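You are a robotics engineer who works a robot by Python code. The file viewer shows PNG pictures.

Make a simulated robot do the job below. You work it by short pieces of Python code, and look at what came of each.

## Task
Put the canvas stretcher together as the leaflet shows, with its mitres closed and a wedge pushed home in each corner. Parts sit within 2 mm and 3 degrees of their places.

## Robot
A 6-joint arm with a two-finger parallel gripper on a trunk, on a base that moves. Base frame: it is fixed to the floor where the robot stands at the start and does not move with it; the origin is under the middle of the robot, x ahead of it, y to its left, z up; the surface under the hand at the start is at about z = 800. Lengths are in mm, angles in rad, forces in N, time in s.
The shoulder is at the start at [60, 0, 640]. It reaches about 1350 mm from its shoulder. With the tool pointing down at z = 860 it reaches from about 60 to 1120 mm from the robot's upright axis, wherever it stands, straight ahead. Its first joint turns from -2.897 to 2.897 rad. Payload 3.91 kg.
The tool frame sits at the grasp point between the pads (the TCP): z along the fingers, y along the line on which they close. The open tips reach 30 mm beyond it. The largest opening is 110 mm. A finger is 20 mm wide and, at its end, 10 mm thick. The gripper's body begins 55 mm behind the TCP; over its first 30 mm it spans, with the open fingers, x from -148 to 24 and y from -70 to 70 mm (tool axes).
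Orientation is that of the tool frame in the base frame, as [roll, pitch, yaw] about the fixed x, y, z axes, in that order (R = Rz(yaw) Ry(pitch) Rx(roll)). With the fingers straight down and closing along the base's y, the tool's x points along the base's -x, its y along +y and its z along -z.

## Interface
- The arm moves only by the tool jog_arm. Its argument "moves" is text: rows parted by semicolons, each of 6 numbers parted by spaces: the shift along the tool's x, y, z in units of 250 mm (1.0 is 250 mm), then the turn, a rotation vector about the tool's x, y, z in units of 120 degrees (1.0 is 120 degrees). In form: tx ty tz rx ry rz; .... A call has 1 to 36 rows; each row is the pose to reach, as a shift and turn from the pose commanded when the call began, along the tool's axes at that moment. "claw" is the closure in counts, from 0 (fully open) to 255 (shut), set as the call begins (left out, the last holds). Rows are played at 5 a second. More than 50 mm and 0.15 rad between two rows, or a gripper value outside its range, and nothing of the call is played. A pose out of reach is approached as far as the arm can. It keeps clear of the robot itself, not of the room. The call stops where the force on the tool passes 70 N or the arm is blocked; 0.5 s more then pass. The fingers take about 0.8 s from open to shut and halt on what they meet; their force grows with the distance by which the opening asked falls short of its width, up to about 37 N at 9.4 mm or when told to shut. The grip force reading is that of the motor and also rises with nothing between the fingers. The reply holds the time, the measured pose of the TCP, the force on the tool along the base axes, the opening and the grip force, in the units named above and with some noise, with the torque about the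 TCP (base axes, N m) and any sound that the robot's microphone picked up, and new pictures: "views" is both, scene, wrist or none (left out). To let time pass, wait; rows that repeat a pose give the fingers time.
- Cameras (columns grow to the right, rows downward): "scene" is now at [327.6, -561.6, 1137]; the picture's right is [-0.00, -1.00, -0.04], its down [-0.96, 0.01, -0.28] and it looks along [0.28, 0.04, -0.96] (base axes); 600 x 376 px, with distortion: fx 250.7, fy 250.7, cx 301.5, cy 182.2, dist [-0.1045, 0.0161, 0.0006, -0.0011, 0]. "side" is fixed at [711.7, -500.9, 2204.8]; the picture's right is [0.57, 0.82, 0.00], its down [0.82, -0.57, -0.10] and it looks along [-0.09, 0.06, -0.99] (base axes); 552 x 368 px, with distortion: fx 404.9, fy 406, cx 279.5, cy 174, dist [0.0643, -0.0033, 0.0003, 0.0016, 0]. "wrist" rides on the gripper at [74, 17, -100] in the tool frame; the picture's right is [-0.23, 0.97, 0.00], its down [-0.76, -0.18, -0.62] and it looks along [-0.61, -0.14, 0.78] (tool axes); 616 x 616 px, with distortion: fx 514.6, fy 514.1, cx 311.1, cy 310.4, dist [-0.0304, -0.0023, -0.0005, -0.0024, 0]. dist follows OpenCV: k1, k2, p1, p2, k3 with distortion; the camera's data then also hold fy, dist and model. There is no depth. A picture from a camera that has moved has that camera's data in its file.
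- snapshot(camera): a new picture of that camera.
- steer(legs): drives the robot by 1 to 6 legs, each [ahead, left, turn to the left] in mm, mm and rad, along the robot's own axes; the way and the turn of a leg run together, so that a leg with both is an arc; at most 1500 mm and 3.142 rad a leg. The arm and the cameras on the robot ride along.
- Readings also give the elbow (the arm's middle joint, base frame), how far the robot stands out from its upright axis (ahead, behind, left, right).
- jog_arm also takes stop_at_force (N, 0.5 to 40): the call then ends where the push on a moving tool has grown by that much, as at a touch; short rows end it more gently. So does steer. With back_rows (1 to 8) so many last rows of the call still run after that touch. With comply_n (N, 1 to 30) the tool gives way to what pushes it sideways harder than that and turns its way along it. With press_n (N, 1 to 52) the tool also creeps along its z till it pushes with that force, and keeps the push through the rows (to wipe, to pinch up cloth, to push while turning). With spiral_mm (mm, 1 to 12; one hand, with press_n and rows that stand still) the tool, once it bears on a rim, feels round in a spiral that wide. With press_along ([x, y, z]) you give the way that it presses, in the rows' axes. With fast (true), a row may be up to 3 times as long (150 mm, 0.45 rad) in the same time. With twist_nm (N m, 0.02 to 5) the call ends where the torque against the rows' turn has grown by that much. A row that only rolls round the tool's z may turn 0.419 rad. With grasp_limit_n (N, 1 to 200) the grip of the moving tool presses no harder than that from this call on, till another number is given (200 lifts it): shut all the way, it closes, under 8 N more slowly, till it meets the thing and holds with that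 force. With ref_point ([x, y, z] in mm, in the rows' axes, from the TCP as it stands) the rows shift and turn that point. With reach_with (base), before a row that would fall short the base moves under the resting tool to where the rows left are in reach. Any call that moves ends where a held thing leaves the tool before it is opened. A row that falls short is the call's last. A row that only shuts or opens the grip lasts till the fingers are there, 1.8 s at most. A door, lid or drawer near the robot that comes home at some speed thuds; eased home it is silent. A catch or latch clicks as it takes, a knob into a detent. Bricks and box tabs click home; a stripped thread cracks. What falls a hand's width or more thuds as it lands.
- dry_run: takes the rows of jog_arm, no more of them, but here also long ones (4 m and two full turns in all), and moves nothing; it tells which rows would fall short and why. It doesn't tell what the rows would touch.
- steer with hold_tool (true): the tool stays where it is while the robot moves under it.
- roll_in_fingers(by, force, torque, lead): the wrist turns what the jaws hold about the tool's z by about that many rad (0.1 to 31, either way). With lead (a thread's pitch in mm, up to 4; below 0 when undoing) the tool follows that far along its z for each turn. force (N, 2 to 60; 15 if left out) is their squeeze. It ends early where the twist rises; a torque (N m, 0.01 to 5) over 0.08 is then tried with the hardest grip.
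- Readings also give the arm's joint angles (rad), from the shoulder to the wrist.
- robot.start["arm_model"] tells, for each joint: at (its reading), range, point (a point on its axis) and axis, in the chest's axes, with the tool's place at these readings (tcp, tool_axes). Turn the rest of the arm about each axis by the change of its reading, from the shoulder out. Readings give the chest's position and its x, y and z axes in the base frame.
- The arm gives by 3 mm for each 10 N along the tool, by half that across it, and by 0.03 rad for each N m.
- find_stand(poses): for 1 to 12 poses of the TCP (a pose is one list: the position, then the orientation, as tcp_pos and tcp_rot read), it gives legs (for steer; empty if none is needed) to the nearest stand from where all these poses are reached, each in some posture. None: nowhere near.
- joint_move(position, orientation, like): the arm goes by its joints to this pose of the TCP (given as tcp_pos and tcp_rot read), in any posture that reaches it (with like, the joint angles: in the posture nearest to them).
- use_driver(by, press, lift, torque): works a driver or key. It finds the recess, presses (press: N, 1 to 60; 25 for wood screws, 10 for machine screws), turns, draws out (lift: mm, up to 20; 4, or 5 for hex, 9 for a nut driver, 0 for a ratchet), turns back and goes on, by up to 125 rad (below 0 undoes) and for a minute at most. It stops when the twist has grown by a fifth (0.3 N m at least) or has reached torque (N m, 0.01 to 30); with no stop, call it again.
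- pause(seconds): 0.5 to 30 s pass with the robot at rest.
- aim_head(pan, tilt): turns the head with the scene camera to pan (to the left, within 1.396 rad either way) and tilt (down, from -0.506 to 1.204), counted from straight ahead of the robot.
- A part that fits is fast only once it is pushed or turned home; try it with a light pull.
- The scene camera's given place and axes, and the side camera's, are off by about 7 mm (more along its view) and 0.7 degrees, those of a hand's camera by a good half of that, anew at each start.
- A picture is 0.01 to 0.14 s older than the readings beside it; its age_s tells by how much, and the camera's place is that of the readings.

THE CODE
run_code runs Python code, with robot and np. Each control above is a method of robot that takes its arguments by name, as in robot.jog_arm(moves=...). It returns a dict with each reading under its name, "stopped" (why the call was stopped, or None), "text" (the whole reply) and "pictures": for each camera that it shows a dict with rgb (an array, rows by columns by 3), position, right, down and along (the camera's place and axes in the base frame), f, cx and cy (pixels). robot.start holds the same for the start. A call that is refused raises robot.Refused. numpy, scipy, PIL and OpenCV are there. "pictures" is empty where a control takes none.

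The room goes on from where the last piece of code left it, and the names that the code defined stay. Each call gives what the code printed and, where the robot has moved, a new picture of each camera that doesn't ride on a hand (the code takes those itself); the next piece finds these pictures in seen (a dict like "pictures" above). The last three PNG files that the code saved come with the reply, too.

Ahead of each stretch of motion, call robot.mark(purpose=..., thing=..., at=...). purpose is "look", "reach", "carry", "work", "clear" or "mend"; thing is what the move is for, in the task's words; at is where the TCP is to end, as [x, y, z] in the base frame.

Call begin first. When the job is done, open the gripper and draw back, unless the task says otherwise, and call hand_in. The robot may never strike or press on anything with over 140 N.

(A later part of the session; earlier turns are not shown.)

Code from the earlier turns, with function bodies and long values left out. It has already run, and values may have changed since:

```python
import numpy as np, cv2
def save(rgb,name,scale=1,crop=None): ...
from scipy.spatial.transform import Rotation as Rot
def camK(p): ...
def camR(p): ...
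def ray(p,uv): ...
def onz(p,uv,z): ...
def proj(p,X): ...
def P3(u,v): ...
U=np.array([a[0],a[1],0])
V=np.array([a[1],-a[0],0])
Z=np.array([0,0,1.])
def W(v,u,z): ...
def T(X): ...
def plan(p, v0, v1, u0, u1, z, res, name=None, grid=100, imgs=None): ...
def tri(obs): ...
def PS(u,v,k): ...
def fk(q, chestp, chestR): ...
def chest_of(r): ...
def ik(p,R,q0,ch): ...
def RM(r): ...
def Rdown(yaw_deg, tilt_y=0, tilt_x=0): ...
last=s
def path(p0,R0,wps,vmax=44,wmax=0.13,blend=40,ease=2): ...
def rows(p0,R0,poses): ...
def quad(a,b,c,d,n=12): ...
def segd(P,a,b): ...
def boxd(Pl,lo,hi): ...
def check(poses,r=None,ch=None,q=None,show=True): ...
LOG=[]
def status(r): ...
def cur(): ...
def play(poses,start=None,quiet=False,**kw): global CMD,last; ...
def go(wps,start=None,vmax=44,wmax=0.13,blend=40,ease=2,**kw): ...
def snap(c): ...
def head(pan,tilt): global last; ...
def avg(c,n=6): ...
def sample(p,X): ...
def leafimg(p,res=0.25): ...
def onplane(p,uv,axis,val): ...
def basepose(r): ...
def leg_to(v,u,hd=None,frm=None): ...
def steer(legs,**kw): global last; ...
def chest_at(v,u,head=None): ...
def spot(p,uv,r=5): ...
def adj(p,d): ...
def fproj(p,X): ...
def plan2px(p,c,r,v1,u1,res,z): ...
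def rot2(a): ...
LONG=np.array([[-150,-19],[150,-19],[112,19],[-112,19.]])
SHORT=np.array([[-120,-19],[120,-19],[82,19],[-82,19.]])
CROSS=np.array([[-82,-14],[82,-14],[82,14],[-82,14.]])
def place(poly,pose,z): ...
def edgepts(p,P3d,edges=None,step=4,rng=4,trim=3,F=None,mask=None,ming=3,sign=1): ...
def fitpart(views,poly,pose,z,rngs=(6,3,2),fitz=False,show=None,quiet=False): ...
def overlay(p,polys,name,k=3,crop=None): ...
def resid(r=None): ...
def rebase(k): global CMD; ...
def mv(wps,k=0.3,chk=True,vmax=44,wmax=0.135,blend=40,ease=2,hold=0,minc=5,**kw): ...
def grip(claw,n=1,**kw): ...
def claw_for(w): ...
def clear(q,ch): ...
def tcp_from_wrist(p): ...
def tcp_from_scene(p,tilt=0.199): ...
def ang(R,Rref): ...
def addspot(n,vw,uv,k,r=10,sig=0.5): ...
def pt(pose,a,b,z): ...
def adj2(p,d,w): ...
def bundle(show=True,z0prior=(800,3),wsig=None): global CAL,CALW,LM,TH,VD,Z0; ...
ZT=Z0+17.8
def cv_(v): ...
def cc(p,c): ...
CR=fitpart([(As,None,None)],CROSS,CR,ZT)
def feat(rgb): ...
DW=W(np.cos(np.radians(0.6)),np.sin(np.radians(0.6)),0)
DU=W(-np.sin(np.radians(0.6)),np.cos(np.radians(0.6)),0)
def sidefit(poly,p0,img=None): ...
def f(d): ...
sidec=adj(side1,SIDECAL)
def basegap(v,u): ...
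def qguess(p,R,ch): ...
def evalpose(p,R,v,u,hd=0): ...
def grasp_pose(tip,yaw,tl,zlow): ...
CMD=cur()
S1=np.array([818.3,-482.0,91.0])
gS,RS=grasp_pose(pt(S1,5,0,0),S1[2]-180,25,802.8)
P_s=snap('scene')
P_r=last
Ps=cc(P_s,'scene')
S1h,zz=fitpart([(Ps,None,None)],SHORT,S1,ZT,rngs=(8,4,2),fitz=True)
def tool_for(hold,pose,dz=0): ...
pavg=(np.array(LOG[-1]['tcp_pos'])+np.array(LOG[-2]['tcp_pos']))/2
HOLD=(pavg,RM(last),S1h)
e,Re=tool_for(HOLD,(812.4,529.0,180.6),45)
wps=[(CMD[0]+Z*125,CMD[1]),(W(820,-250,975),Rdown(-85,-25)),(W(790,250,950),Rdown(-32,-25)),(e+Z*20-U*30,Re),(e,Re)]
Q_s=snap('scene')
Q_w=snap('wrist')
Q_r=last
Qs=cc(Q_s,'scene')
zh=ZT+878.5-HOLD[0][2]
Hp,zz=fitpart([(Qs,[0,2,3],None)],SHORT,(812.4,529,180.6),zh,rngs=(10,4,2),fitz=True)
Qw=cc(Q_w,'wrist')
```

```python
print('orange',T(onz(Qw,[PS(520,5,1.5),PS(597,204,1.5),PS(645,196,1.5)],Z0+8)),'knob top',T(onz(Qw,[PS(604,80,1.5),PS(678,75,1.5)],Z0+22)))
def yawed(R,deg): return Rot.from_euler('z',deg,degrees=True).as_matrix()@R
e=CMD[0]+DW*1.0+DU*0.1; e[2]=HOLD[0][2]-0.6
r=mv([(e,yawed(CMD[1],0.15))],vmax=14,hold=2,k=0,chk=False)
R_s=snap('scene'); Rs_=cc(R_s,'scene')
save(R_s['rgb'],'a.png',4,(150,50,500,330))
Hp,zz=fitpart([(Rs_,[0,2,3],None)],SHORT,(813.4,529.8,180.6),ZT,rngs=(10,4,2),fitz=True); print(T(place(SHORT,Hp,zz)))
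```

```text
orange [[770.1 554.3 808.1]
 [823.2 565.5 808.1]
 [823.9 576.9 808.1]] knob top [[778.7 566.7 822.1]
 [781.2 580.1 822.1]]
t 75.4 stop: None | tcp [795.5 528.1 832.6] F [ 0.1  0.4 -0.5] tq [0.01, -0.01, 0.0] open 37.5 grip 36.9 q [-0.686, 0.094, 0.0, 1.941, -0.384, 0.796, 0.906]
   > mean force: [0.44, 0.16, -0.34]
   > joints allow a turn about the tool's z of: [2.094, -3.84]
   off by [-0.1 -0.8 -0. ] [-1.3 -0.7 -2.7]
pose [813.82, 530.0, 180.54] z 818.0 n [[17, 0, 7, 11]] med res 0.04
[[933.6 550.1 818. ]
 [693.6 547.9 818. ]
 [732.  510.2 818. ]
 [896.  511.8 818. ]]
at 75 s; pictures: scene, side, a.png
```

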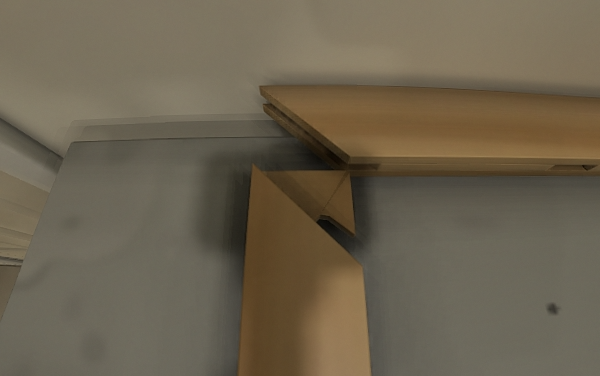

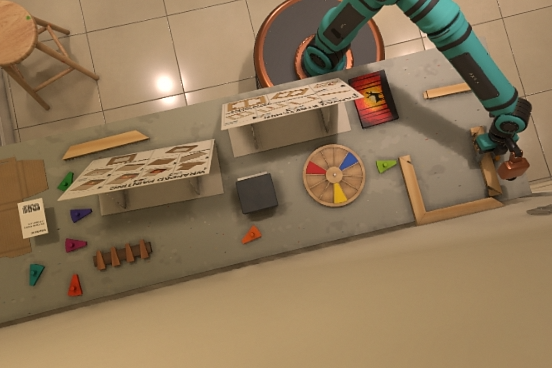

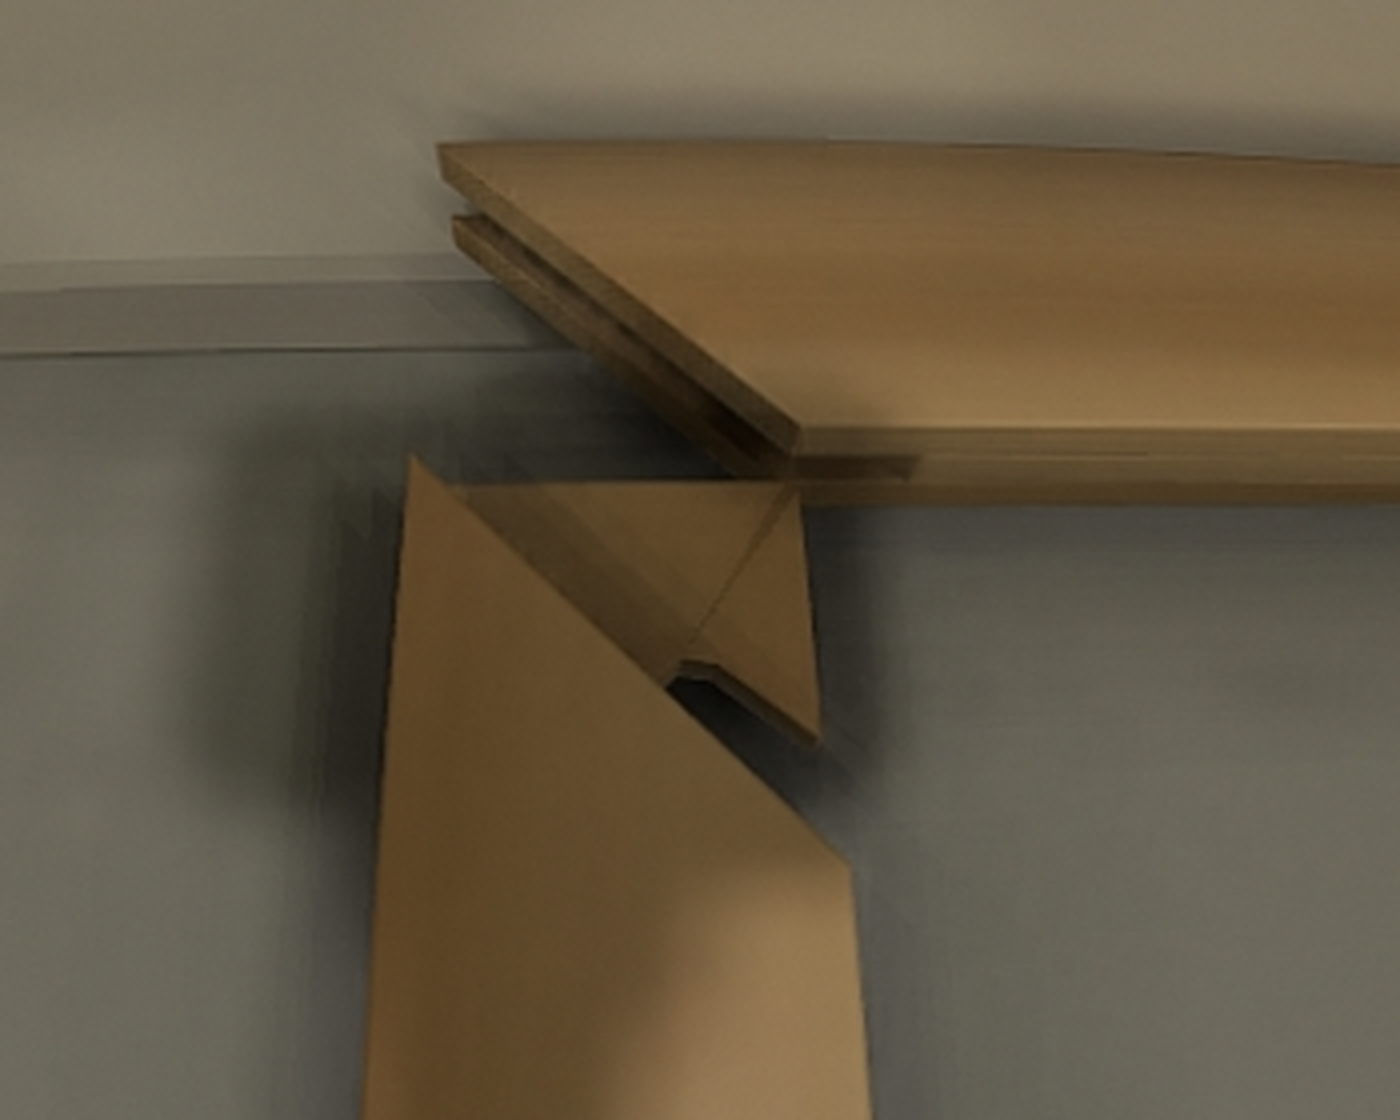

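```python
def CP(x,y,k,crop): return [crop[0]+(x+0.5)/k-0.5,crop[1]+(y+0.5)/k-0.5]
print('long',T(onz(Rs_,[CP(437,144,4,(150,50)),CP(802,428,4,(150,50))],ZT)),'held',T(onz(Rs_,[CP(413,453,4,(150,50)),CP(851,866,4,(150,50))],ZT)))
e=CMD[0]+DW*35-Z*0.4
robot.mark(purpose='work',thing='second short bar',at=(e+DW*6).tolist())
r=mv([(e,CMD[1])],vmax=5,ease=1,stop_at_force=12,k=0,chk=False)
R_s=snap('scene'); Rs_=cc(R_s,'scene')
save(R_s['rgb'],'a.png',5,(200,100,450,330))
```

```text
long [[974.  550.7 817.9]
 [936.5 512.4 817.9]] held [[933.6 549.8 817.9]
 [895.8 511.6 817.9]]
t 77.7 stop: None | tcp [829.3 531.3 832.1] F [-0.6 -1.   2.5] tq [0.02, -0.16, -0.07] open 37.5 grip 37.0 q [-0.653, 0.14, 0.0, 1.885, -0.368, 0.794, 0.862]
   > joints allow a turn about the tool's z of: [2.094, -3.84]
   off by [-1.3  2.1 -0.1] [-1.3 -0.7 -4.7]
at 78 s; pictures: scene, side, a.png
```

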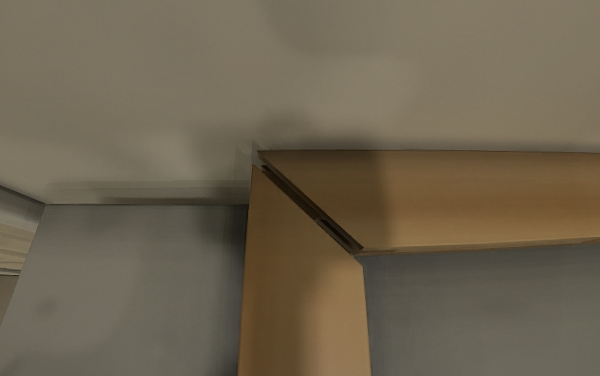

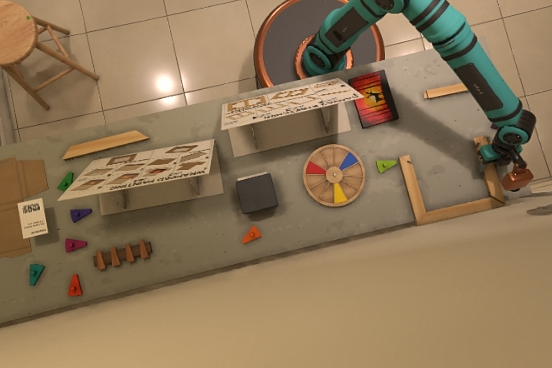

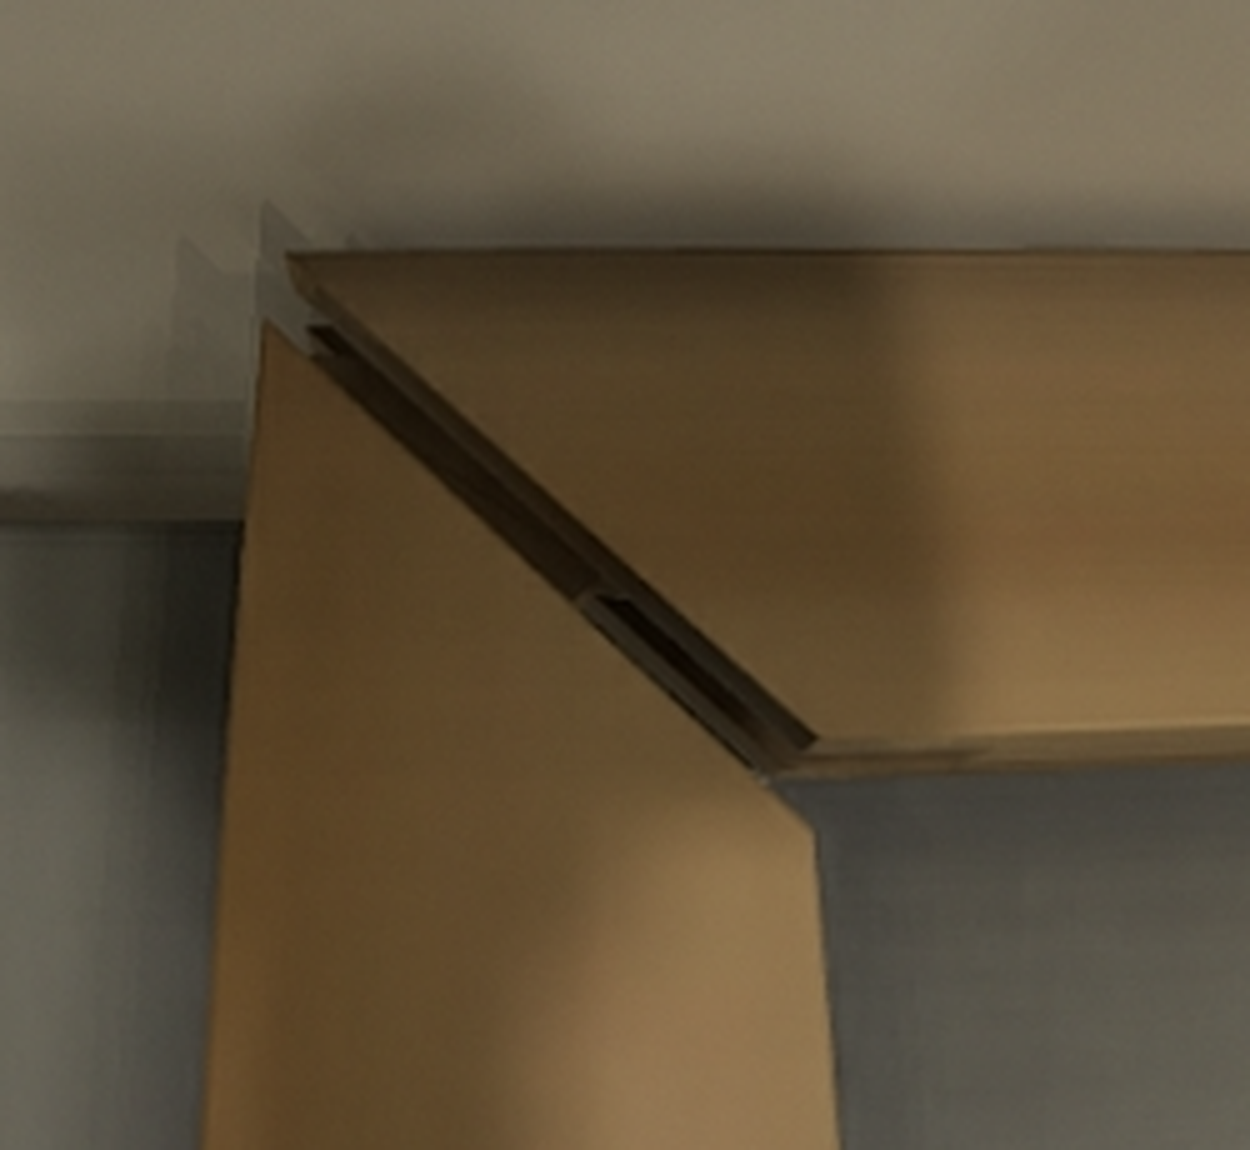

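```python
c0=(200,100)
a=T(onz(Rs_,[CP(286,254,5,c0),CP(819,738,5,c0)],ZT)); b=T(onz(Rs_,[CP(265,320,5,c0),CP(816,833,5,c0)],ZT)); print(a,b,a-b)
Hp,zz=fitpart([(Rs_,[0,2],None)],SHORT,(847,531.5,180.6),ZT,rngs=(10,4,2),fitz=True)
print(ang(RM(last),Rdown(0.56,-25)))
```

```text
[[974.6 550.  817.9]
 [937.3 512.1 817.9]] [[968.7 551.2 817.9]
 [931.2 512.9 817.9]] [[ 5.9 -1.1  0. ]
 [ 6.1 -0.7  0. ]]
pose [847.43, 531.48, 180.42] z 817.8 n [[16, 0, 6, 0]] med res 0.04
[-2.4  2.3 -2.2]
at 78 s; pictures: none, as the robot has not moved
```

```python
Rn=yawed(CMD[1],0.1)
a=CMD[0]+DW*3-DU*1.3; e=a+DW*5.5
r=mv([(a,Rn),(e,Rn)],vmax=2,ease=1,blend=0,k=0,chk=False,hold=1)
R_s=snap('scene'); Rs_=cc(R_s,'scene')
save(R_s['rgb'],'a.png',5,(200,100,450,330))
```

```text
t 79.1 stop: None | tcp [835.8 529.3 832.9] F [-10.3   0.1   1.8] tq [0.03, -0.03, -0.1] open 37.5 grip 37.2 q [-0.644, 0.147, 0.0, 1.878, -0.36, 0.791, 0.843]
   > joints allow a turn about the tool's z of: [2.094, -3.84]
   off by [-3.3  1.4  0.6] [-2.1 -1.7  2.1]
at 79 s; pictures: scene, side, a.png
```

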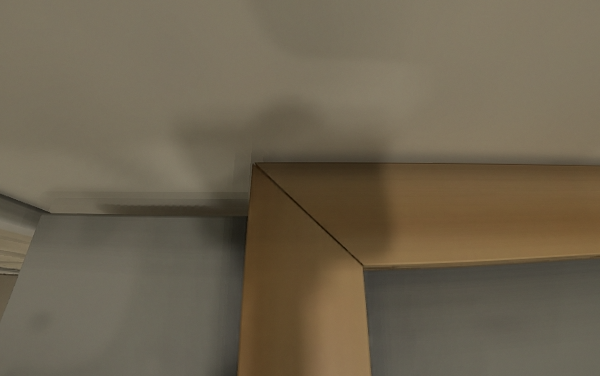

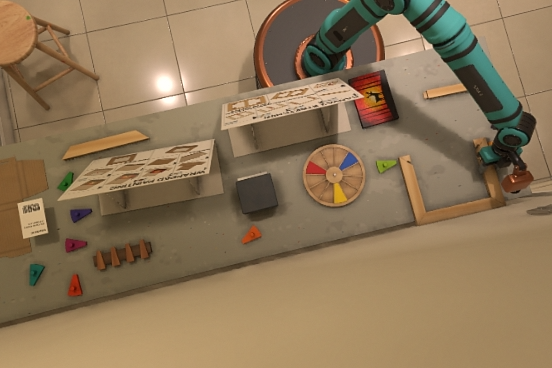

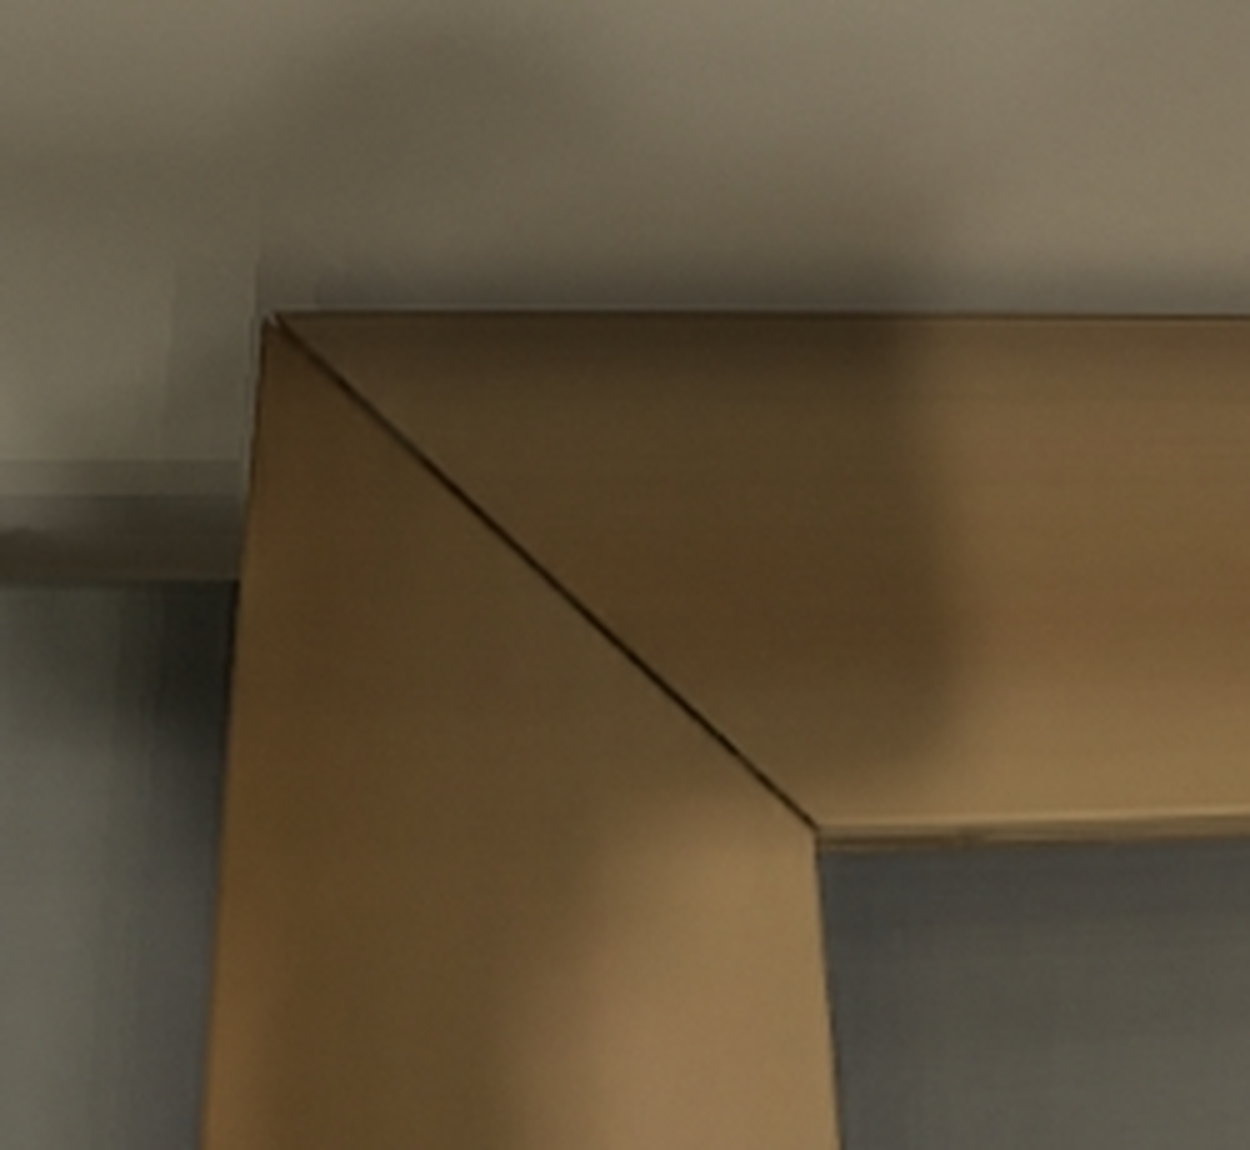

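```python
Hp,zz=fitpart([(Rs_,[0,2],None)],SHORT,(854.5,530.5,180.6),ZT,rngs=(8,4,2),fitz=True)
Rw_=cc(snap('wrist'),'wrist')
print(fitpart([(Rs_,[0,2],None),(Rw_,[0,2],lambda uv: uv[1]<160)],SHORT,Hp,ZT,rngs=(8,4,2)))
print(T(onz(Rs_,[CP(276,313,5,c0),CP(1245,317,5,c0),CP(820,826,5,c0),CP(265,318,5,c0),CP(815,834,5,c0)],ZT)))
print(fitpart([(Rs_,[0,2],lambda uv: uv[0]>380)],LONG,(957,400,90.56),ZT,rngs=(4,2,2)))
d=cc(snap('side'),'side')
print(fitpart([(d,[0,2],None)],SHORT,(858.5,268.5,0.6),ZT,rngs=(3,2,2)))
print(fitpart([(d,[0,2],lambda uv: uv[1]<143 or uv[1]>192)],SHORT,Hp,ZT,rngs=(3,2,2)))
```

```text
pose [854.64, 530.29, 180.83] z 817.8 n [[17, 0, 7, 0]] med res 0.04
pose [837.65, 529.98, 180.87] z 817.9 n [[14, 0, 4, 0], [9, 0, 6, 0]] med res 0.07
[837.6 530.  180.9]
[[974.7 550.  817.9]
 [975.3 474.  817.9]
 [937.3 512.  817.9]
 [974.2 550.9 817.9]
 [936.8 512.3 817.9]]
pose [956.28, 458.7, 90.62] z 817.9 n [[25, 0, 16, 0]] med res 0.08
[956.3 458.7  90.6]
pose [858.91, 268.67, 0.58] z 817.9 n [[59, 0, 40, 0]] med res 0.07
[858.9 268.7   0.6]
pose [854.58, 529.83, 180.93] z 817.9 n [[17, 0, 3, 0]] med res 0.11
[854.6 529.8 180.9]
at 79 s; pictures: none, as the robot has not moved
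```

```python
robot.mark(purpose='clear',thing='second short bar',at=(CMD[0]+Z*50).tolist())
r=play([(CMD[0]-DW*1.5,yawed(CMD[1],-0.08))]*3,start=CMD,claw=claw_for(58))
R2_s=snap('scene'); save(R2_s['rgb'],'a.png',3,(200,100,450,330))
rebase(0.5)
gC=pt(CR,-30,0,832); RC=Rdown(CR[2])
robot.mark(purpose='reach',thing='cross bar',at=gC.tolist())
r=mv([(CMD[0]+Z*50-V*5,CMD[1]),(W(680,520,915),Rdown(-50,-10)),(gC+Z*60,RC)],blend=30)
S_s=snap('scene'); S_w=snap('wrist'); Ss=cc(S_s,'scene'); Sw=cc(S_w,'wrist')
save(S_s['rgb'],'b.png',2)
CRa=fitpart([(Ss,[0,1,2],None)],CROSS,CR,ZT,rngs=(6,3,2))
d=cc(snap('side'),'side')
SR=fitpart([(d,[0,2],None)],SHORT,(858.5,268.5,0.6),ZT,rngs=(3,2,2))
SL=fitpart([(d,[0,2],None)],SHORT,(854.6,529.8,180.8),ZT,rngs=(3,2,2))
```

```text
t 80.0 stop: None | tcp [837.3 528.4 832.3] F [-0.7 -0.9  0.3] tq [0.01, 0.0, -0.01] open 57.3 grip 0.0 q [-0.642, 0.147, 0.0, 1.878, -0.36, 0.791, 0.841]
   > mean force: [-0.14, 0.21, 0.13]
   > joints allow a turn about the tool's z of: [2.094, -3.84]
n 16 ikerr 0.0 dq 0.14 q [-0.86, -0.16, 0.0, 2.06, 0.0, 1.24, 2.46] {'leaf1': (100, 'upper', 0), 'leaf2': (523, 'upper', 15), 'box': (503, 'upper', 0), 'edge': (72, 'upper', 0), 'wall': (37, 'head', 0)} elbow [ 204.1  105.9 1232.6]
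t 83.7 stop: None | tcp [550.4 510.5 891.3] F [ 0.5 -0.  -0.3] tq [0.01, 0.0, 0.02] open 57.3 grip 0.1 q [-0.866, -0.155, 0.0, 2.059, -0.003, 1.237, 2.464]
   > joints allow a turn about the tool's z of: [0.524, -5.411]
   off by [-0.1  0.7 -0.7] [-3.  -1.5  1.3]
pose [549.37, 479.64, -91.46] z 817.9 n [[19, 6, 19, 0]] med res 0.23
pose [858.88, 268.67, 0.61] z 817.9 n [[59, 0, 40, 0]] med res 0.06
pose [854.89, 530.47, 181.01] z 817.9 n [[55, 0, 40, 0]] med res 0.11
at 84 s; pictures: scene, side, a.png, b.png
```

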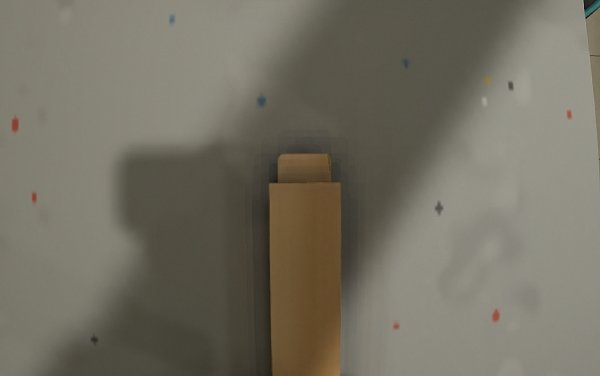

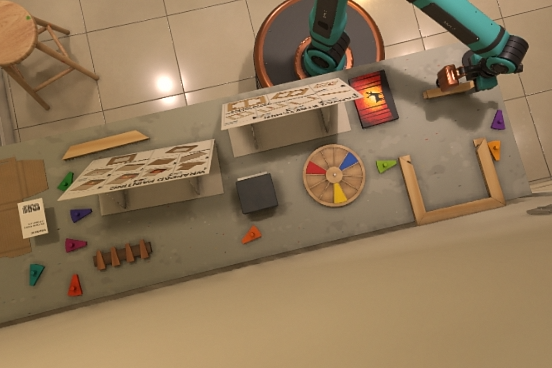

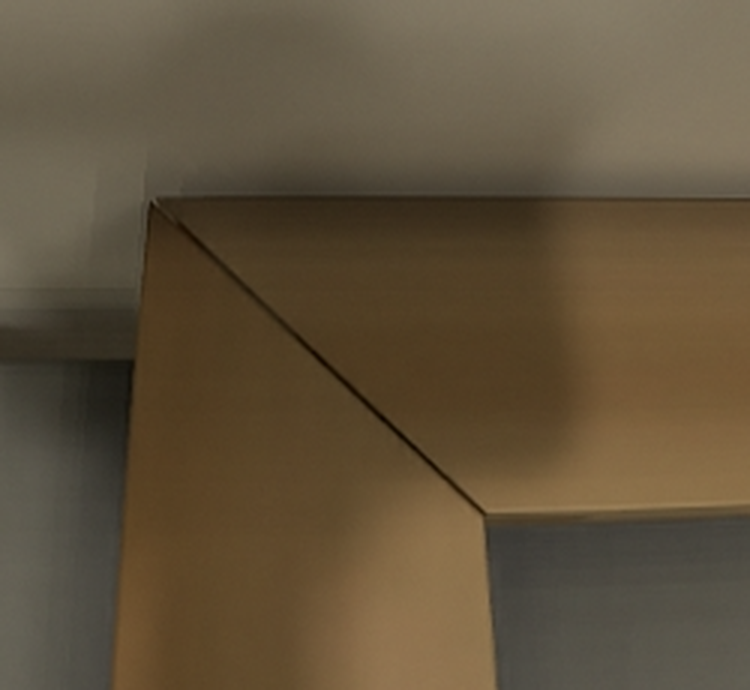

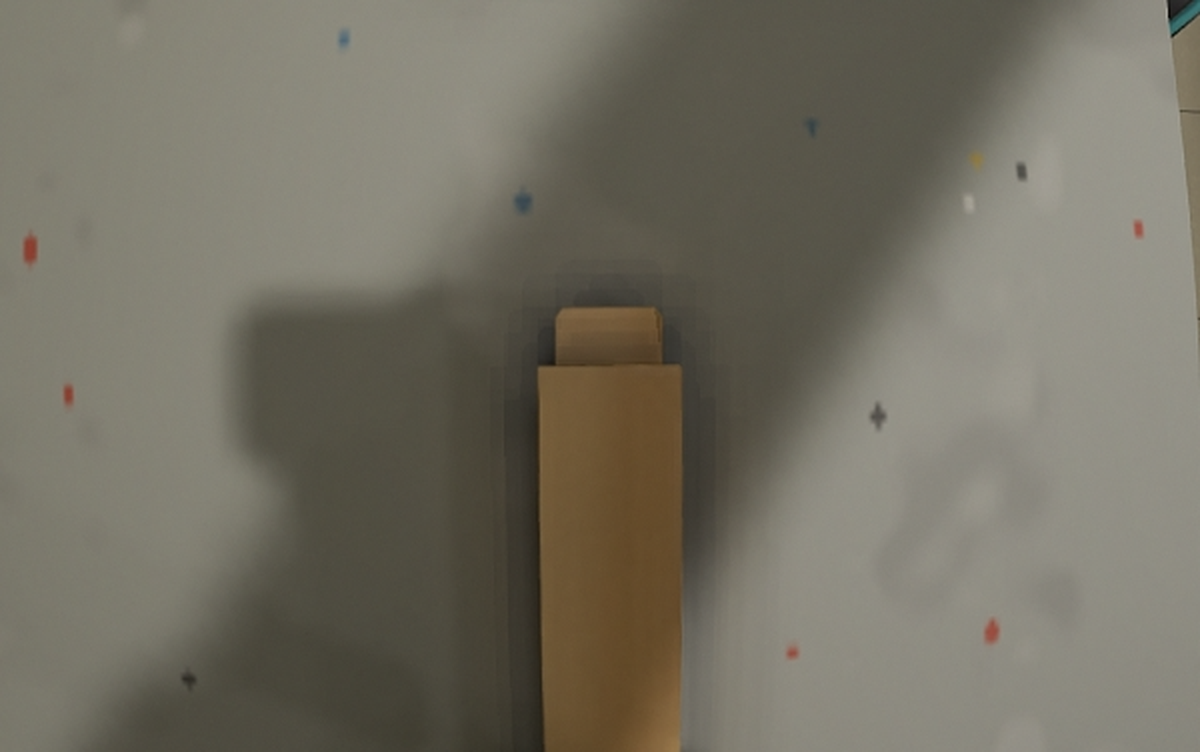

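```python
print('tenon',T(onz(Ss,[PS(556,360,2),PS(556,316,2),PS(563,308,2),PS(655,307,2),PS(662,316,2),PS(663,360,2)],Z0+12)))
gC=pt(CRa,-30,0,832); RC=Rdown(CRa[2])
r=mv([(gC,RC)],vmax=22,chk=False,claw=claw_for(50))
r=grip(255)
T_s=snap('scene'); Ts=cc(T_s,'scene')
CRh,zz=fitpart([(Ts,[0,1,2],None)],CROSS,CRa,ZT,rngs=(12,4,2),fitz=True)
HOLD=((np.array(LOG[-1]['tcp_pos'])+np.array(LOG[-2]['tcp_pos']))/2,RM(last),CRh)
e,Re=tool_for(HOLD,(840.5,398.8,0.58),36); print(T(e))
robot.mark(purpose='carry',thing='cross bar',at=(e-Z*36).tolist())
r=mv([(CMD[0]+Z*38,CMD[1]),(W(680,440,880),Rdown(-35)),(e,Re)],wmax=0.14,blend=25)
U_s=snap('scene'); Us=cc(U_s,'scene')
save(T_s['rgb'],'a.png',2); save(U_s['rgb'],'b.png',3)
```

```text
tenon [[558.1 396.2 812.1]
 [557.8 387.2 812.1]
 [556.3 385.6 812.1]
 [537.5 386.  812.1]
 [536.1 387.9 812.1]
 [536.2 397.  812.1]]
t 85.1 stop: None | tcp [552.6 509.2 832.6] F [0.8 0.4 0. ] tq [0.05, -0.02, 0.02] open 50.5 grip 0.0 q [-0.86, -0.124, 0.0, 2.142, 0.002, 1.119, 2.457]
   > joints allow a turn about the tool's z of: [0.524, -5.411]
   off by [ 2.5 -0.4  0.6] [ 3.  -0.5  1.9]
t 85.9 stop: None | tcp [552.3 508.9 832.1] F [0.  0.5 0.3] tq [-0.04, -0.05, 0.03] open 26.9 grip 36.8 q [-0.86, -0.124, 0.0, 2.142, 0.002, 1.121, 2.457]
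   > mean force: [0.0, 0.06, 0.08]
   > joints allow a turn about the tool's z of: [0.524, -5.411]
pose [549.75, 479.4, -91.72] z 817.5 n [[7, 6, 7, 0]] med res 0.04
[810.7 400.3 868.4]
n 15 ikerr 0.0 dq 0.17 q [-0.42, 0.1, 0.0, 1.84, 0.0, 1.2, 0.4] {'leaf1': (101, 'upper', 14), 'leaf2': (526, 'upper', 0), 'box': (498, 'upper', 14), 'edge': (76, 'upper', 14), 'wall': (41, 'head', 14)} elbow [ 329.1  186.2 1226.6]
t 89.5 stop: None | tcp [810.5 399.4 868.4] F [ 0.4  0.1 -0.6] tq [-0.01, 0.03, 0.02] open 26.9 grip 37.1 q [-0.424, 0.093, 0.0, 1.84, 0.0, 1.208, 0.415]
   > joints allow a turn about the tool's z of: [2.618, -3.316]
   off by [-0.2 -0.9  0. ] [-0.8 -0.  -6.9]
at 89 s; pictures: scene, side, a.png, b.png
```

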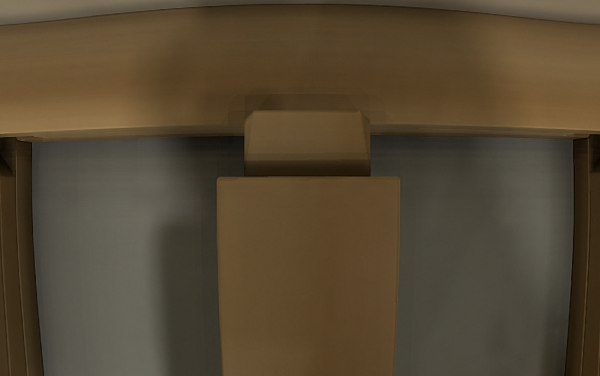

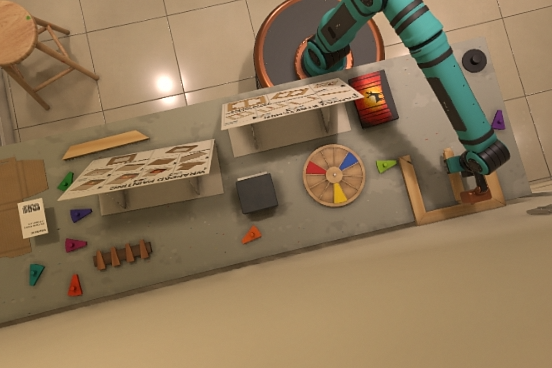

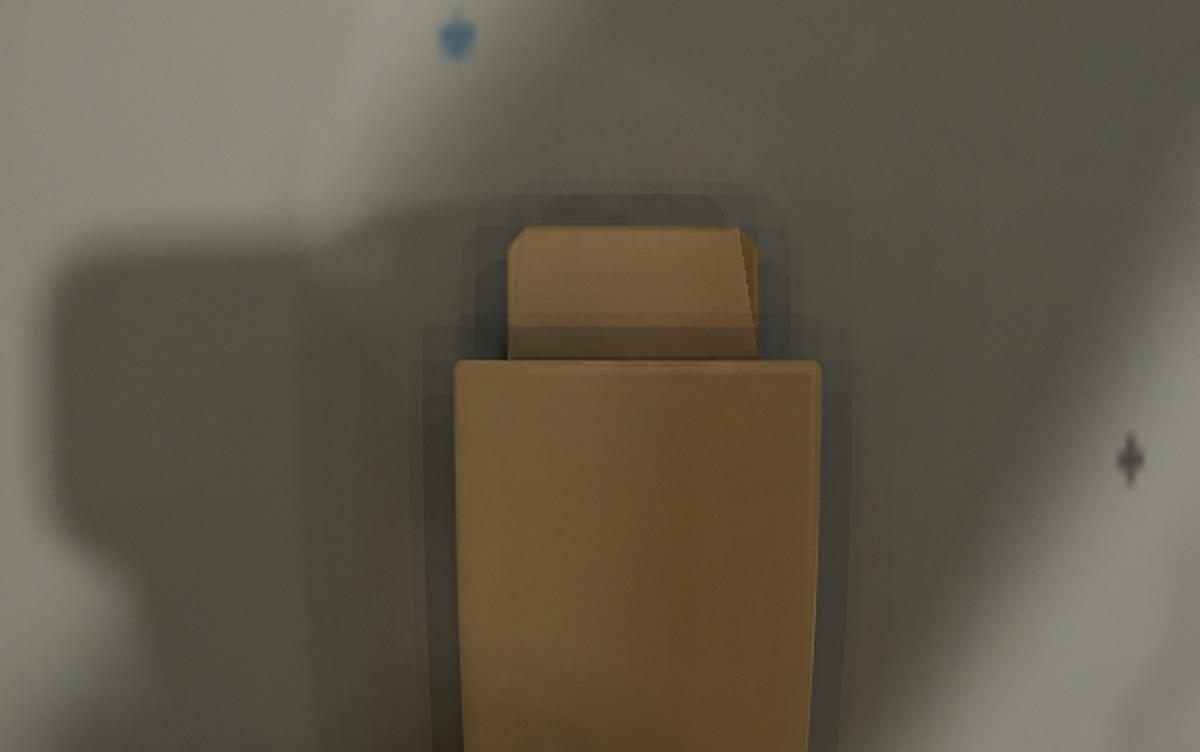

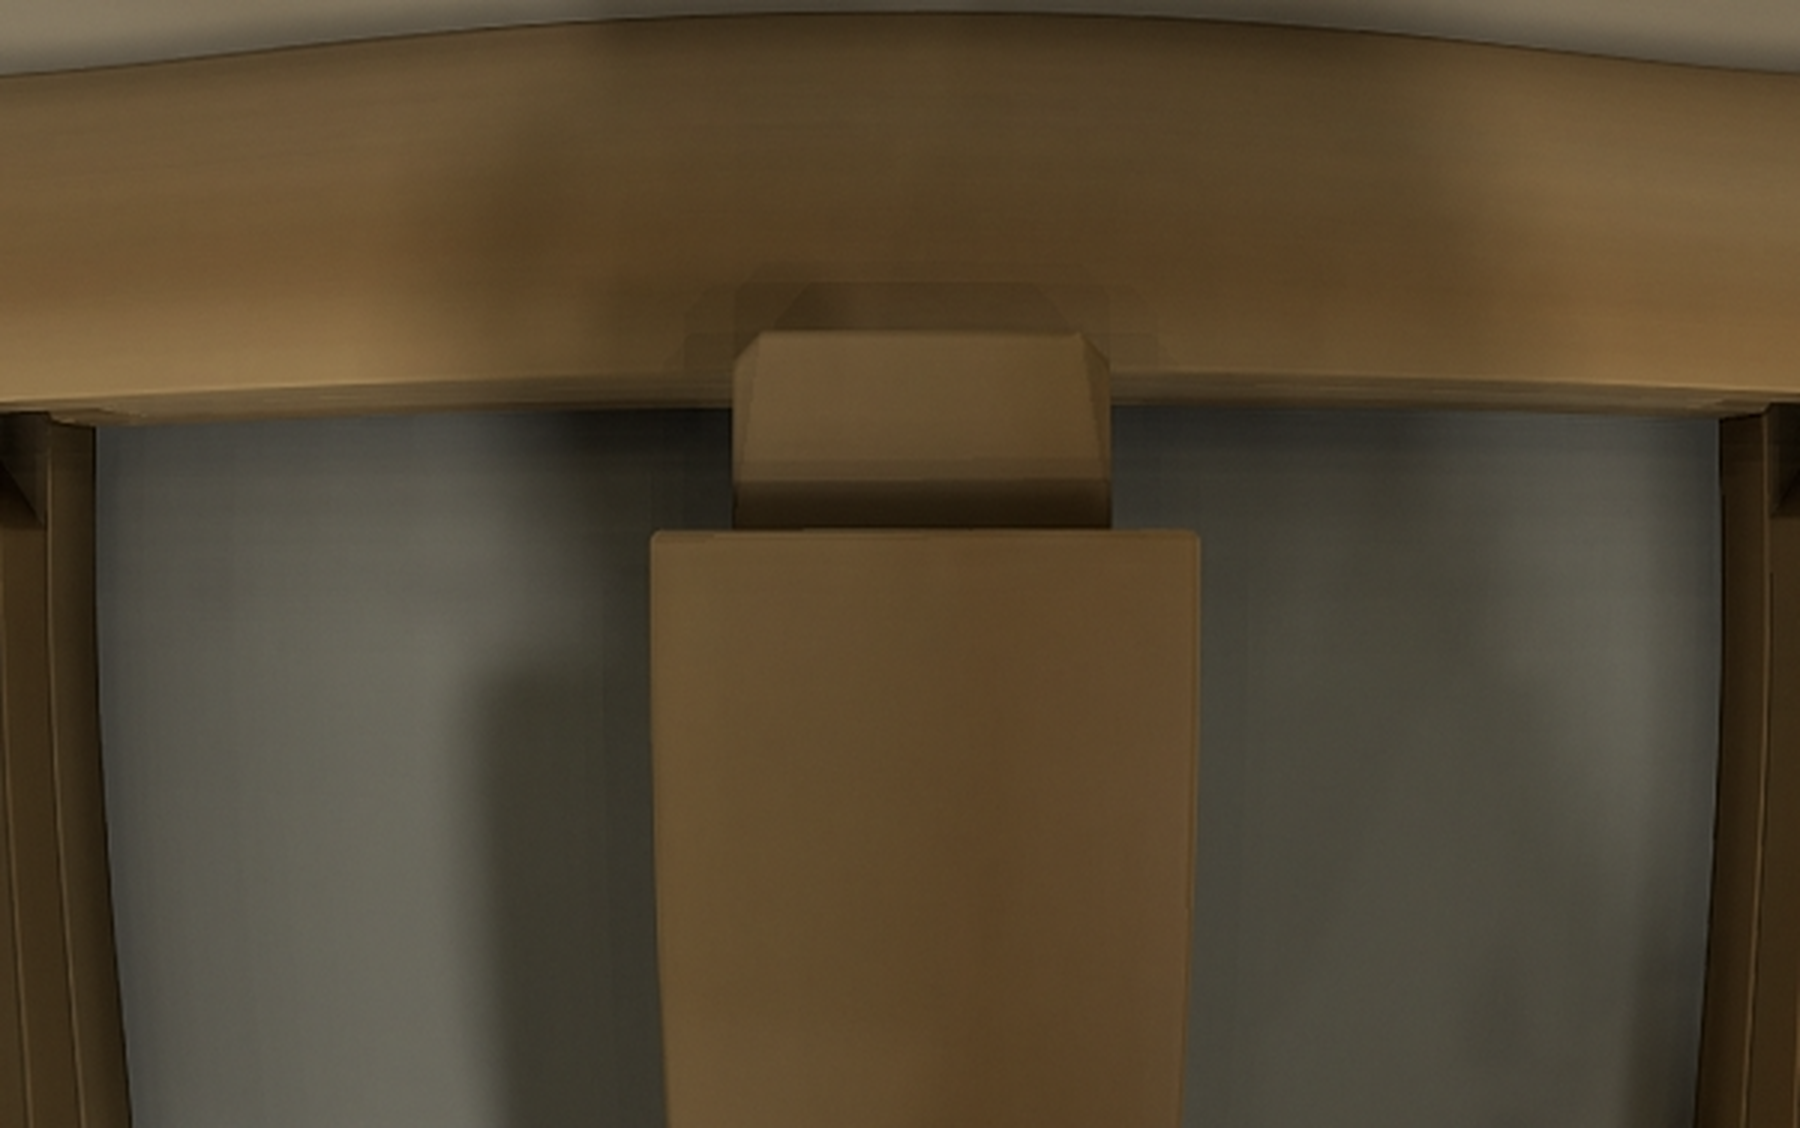

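```python
zh=ZT+868.4-HOLD[0][2]
Hp,zz=fitpart([(Us,[0,1,2],None)],CROSS,(840.5,399,0.6),zh,rngs=(16,5,2),fitz=True)
print(T(place(CROSS,Hp,zz)))
cn=T(onz(Us,[PS(96,428,3),PS(1719,418,3)],Z0)); print(cn,cn.mean(0),cn[0]-cn[1])
print('tenon',T(onz(Us,[PS(733,520,3),PS(1112,520,3),PS(762,332,3),PS(1080,332,3)],zh-6)))
print('inner edge',T(onz(Us,[PS(5,402,3),PS(700,370,3),PS(1200,370,3),PS(1795,389,3)],ZT)))
Uw=cc(snap('wrist'),'wrist')
print(fitpart([(Uw,[0,2],lambda uv: uv[1]<160)],CROSS,Hp,zh,rngs=(10,4,2),fitz=True))
print(ang(RM(last),Rdown(0))*0.0573)
```

```text
pose [840.4, 400.66, 0.33] z 853.5 n [[7, 6, 8, 0]] med res 0.06
[[758.5 386.2 853.5]
 [922.5 387.1 853.5]
 [922.3 415.1 853.5]
 [758.3 414.2 853.5]]
[[937.5 512.3 800.1]
 [940.  288.1 800.1]] [938.7 400.2 800.1] [ -2.4 224.3   0. ]
tenon [[923.1 412.1 847.9]
 [923.1 390.1 847.9]
 [934.  410.5 847.9]
 [934.1 392.  847.9]]
inner edge [[937.7 503.3 817.9]
 [938.9 422.3 817.9]
 [939.3 372.6 817.9]
 [940.1 299.4 817.9]]
pose [841.26, 402.21, 0.17] z 855.3 n [[5, 0, 6, 0]] med res 0.03
(array([841.3, 402.2,   0.2]), np.float64(855.3324179776483))
[-0.   0.1  0.6]
at 89 s; pictures: none, as the robot has not moved
```

```python
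e=CMD[0]-DU*1.5+DW*1.0; e[2]=HOLD[0][2]-0.8
r=mv([(e,yawed(CMD[1],0.27))],vmax=14,hold=2,k=0,chk=False)
U_s=snap('scene'); Us=cc(U_s,'scene')
save(U_s['rgb'],'a.png',5,(180,30,440,230))
Hp,zz=fitpart([(Us,[0,1,2],None)],CROSS,(841.4,399.3,0.6),ZT,rngs=(16,5,2),fitz=True); print(T(place(CROSS,Hp,zz)))
```

```text
t 90.9 stop: None | tcp [811.3 399.  832. ] F [0.3 0.3 2.5] tq [0.01, 0.0, 0.01] open 26.9 grip 36.7 q [-0.422, 0.113, 0.0, 1.883, 0.0, 1.143, 0.405]
   > mean force: [-0.52, 0.5, 1.81]
   > joints allow a turn about the tool's z of: [2.618, -3.316]
   off by [-0.4  0.4  0.4] [-0.8  1.  -1.6]
pose [841.01, 400.4, 0.85] z 817.5 n [[7, 6, 8, 0]] med res 0.05
[[759.2 385.2 817.5]
 [923.2 387.6 817.5]
 [922.8 415.6 817.5]
 [758.8 413.2 817.5]]
at 91 s; pictures: scene, side, a.png
```

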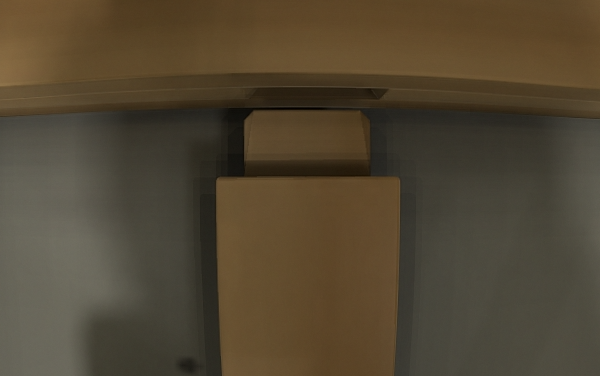

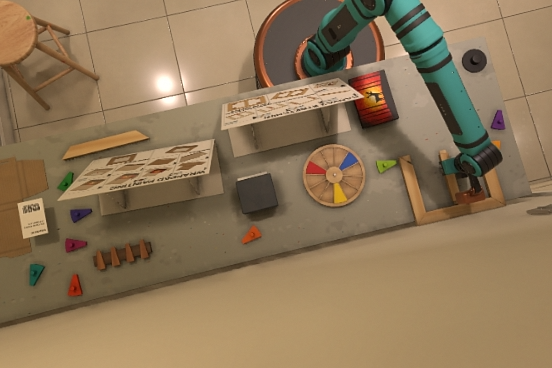

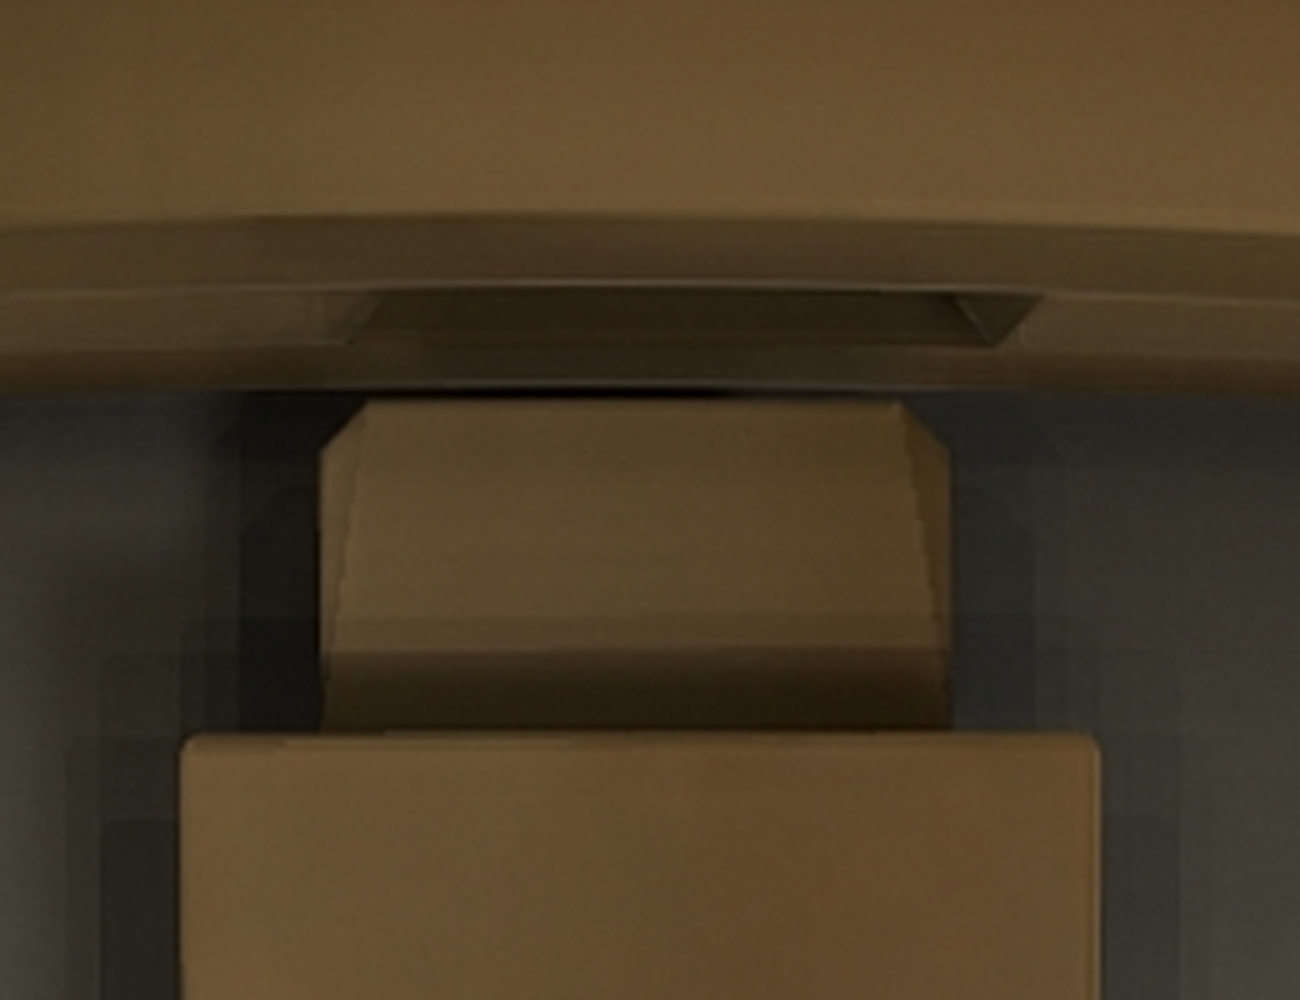

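```python
c0=(180,30)
m=T(onz(Us,[CP(315,290,5,c0),CP(1043,297,5,c0)],Z0+12.2)); m2=T(onz(Us,[CP(345,343,5,c0),CP(997,345,5,c0)],Z0+5.8)); tn=T(onz(Us,[CP(320,455,5,c0),CP(951,455,5,c0)],Z0+11.6)); print(m,m2,tn)
off=(m[:,1].mean()+m2[:,1].mean())/2-tn[:,1].mean(); print(off)
a=CMD[0]+DU*off+DW*3+Z*0.2; e=a+DW*15.5
robot.mark(purpose='work',thing='cross bar',at=e.tolist())
r=mv([(a,CMD[1]),(e,CMD[1])],vmax=3,ease=1,blend=0,stop_at_force=25,hold=2,k=0,chk=False)
U_s=snap('scene'); Us=cc(U_s,'scene')
save(U_s['rgb'],'a.png',2.5)
```

```text
[[938.4 413.  812.3]
 [938.7 387.5 812.3]] [[938.7 413.2 805.9]
 [939.1 387.1 805.9]] [[932.8 412.8 811.7]
 [933.1 390.7 811.7]]
-1.5181454572493749
t 93.1 stop: None | tcp [826.4 396.8 832.5] F [-13.1  -1.9   2.1] tq [0.02, 0.07, -0.16] open 26.9 grip 37.3 q [-0.41, 0.138, 0.0, 1.854, 0.0, 1.152, 0.396]
   > mean force: [-12.15, 2.67, 1.73]
   > joints allow a turn about the tool's z of: [2.618, -3.316]
   off by [-3.8 -0.4  0.7] [ 0.4  1.  -4.6]
at 93 s; pictures: scene, side, a.png
```

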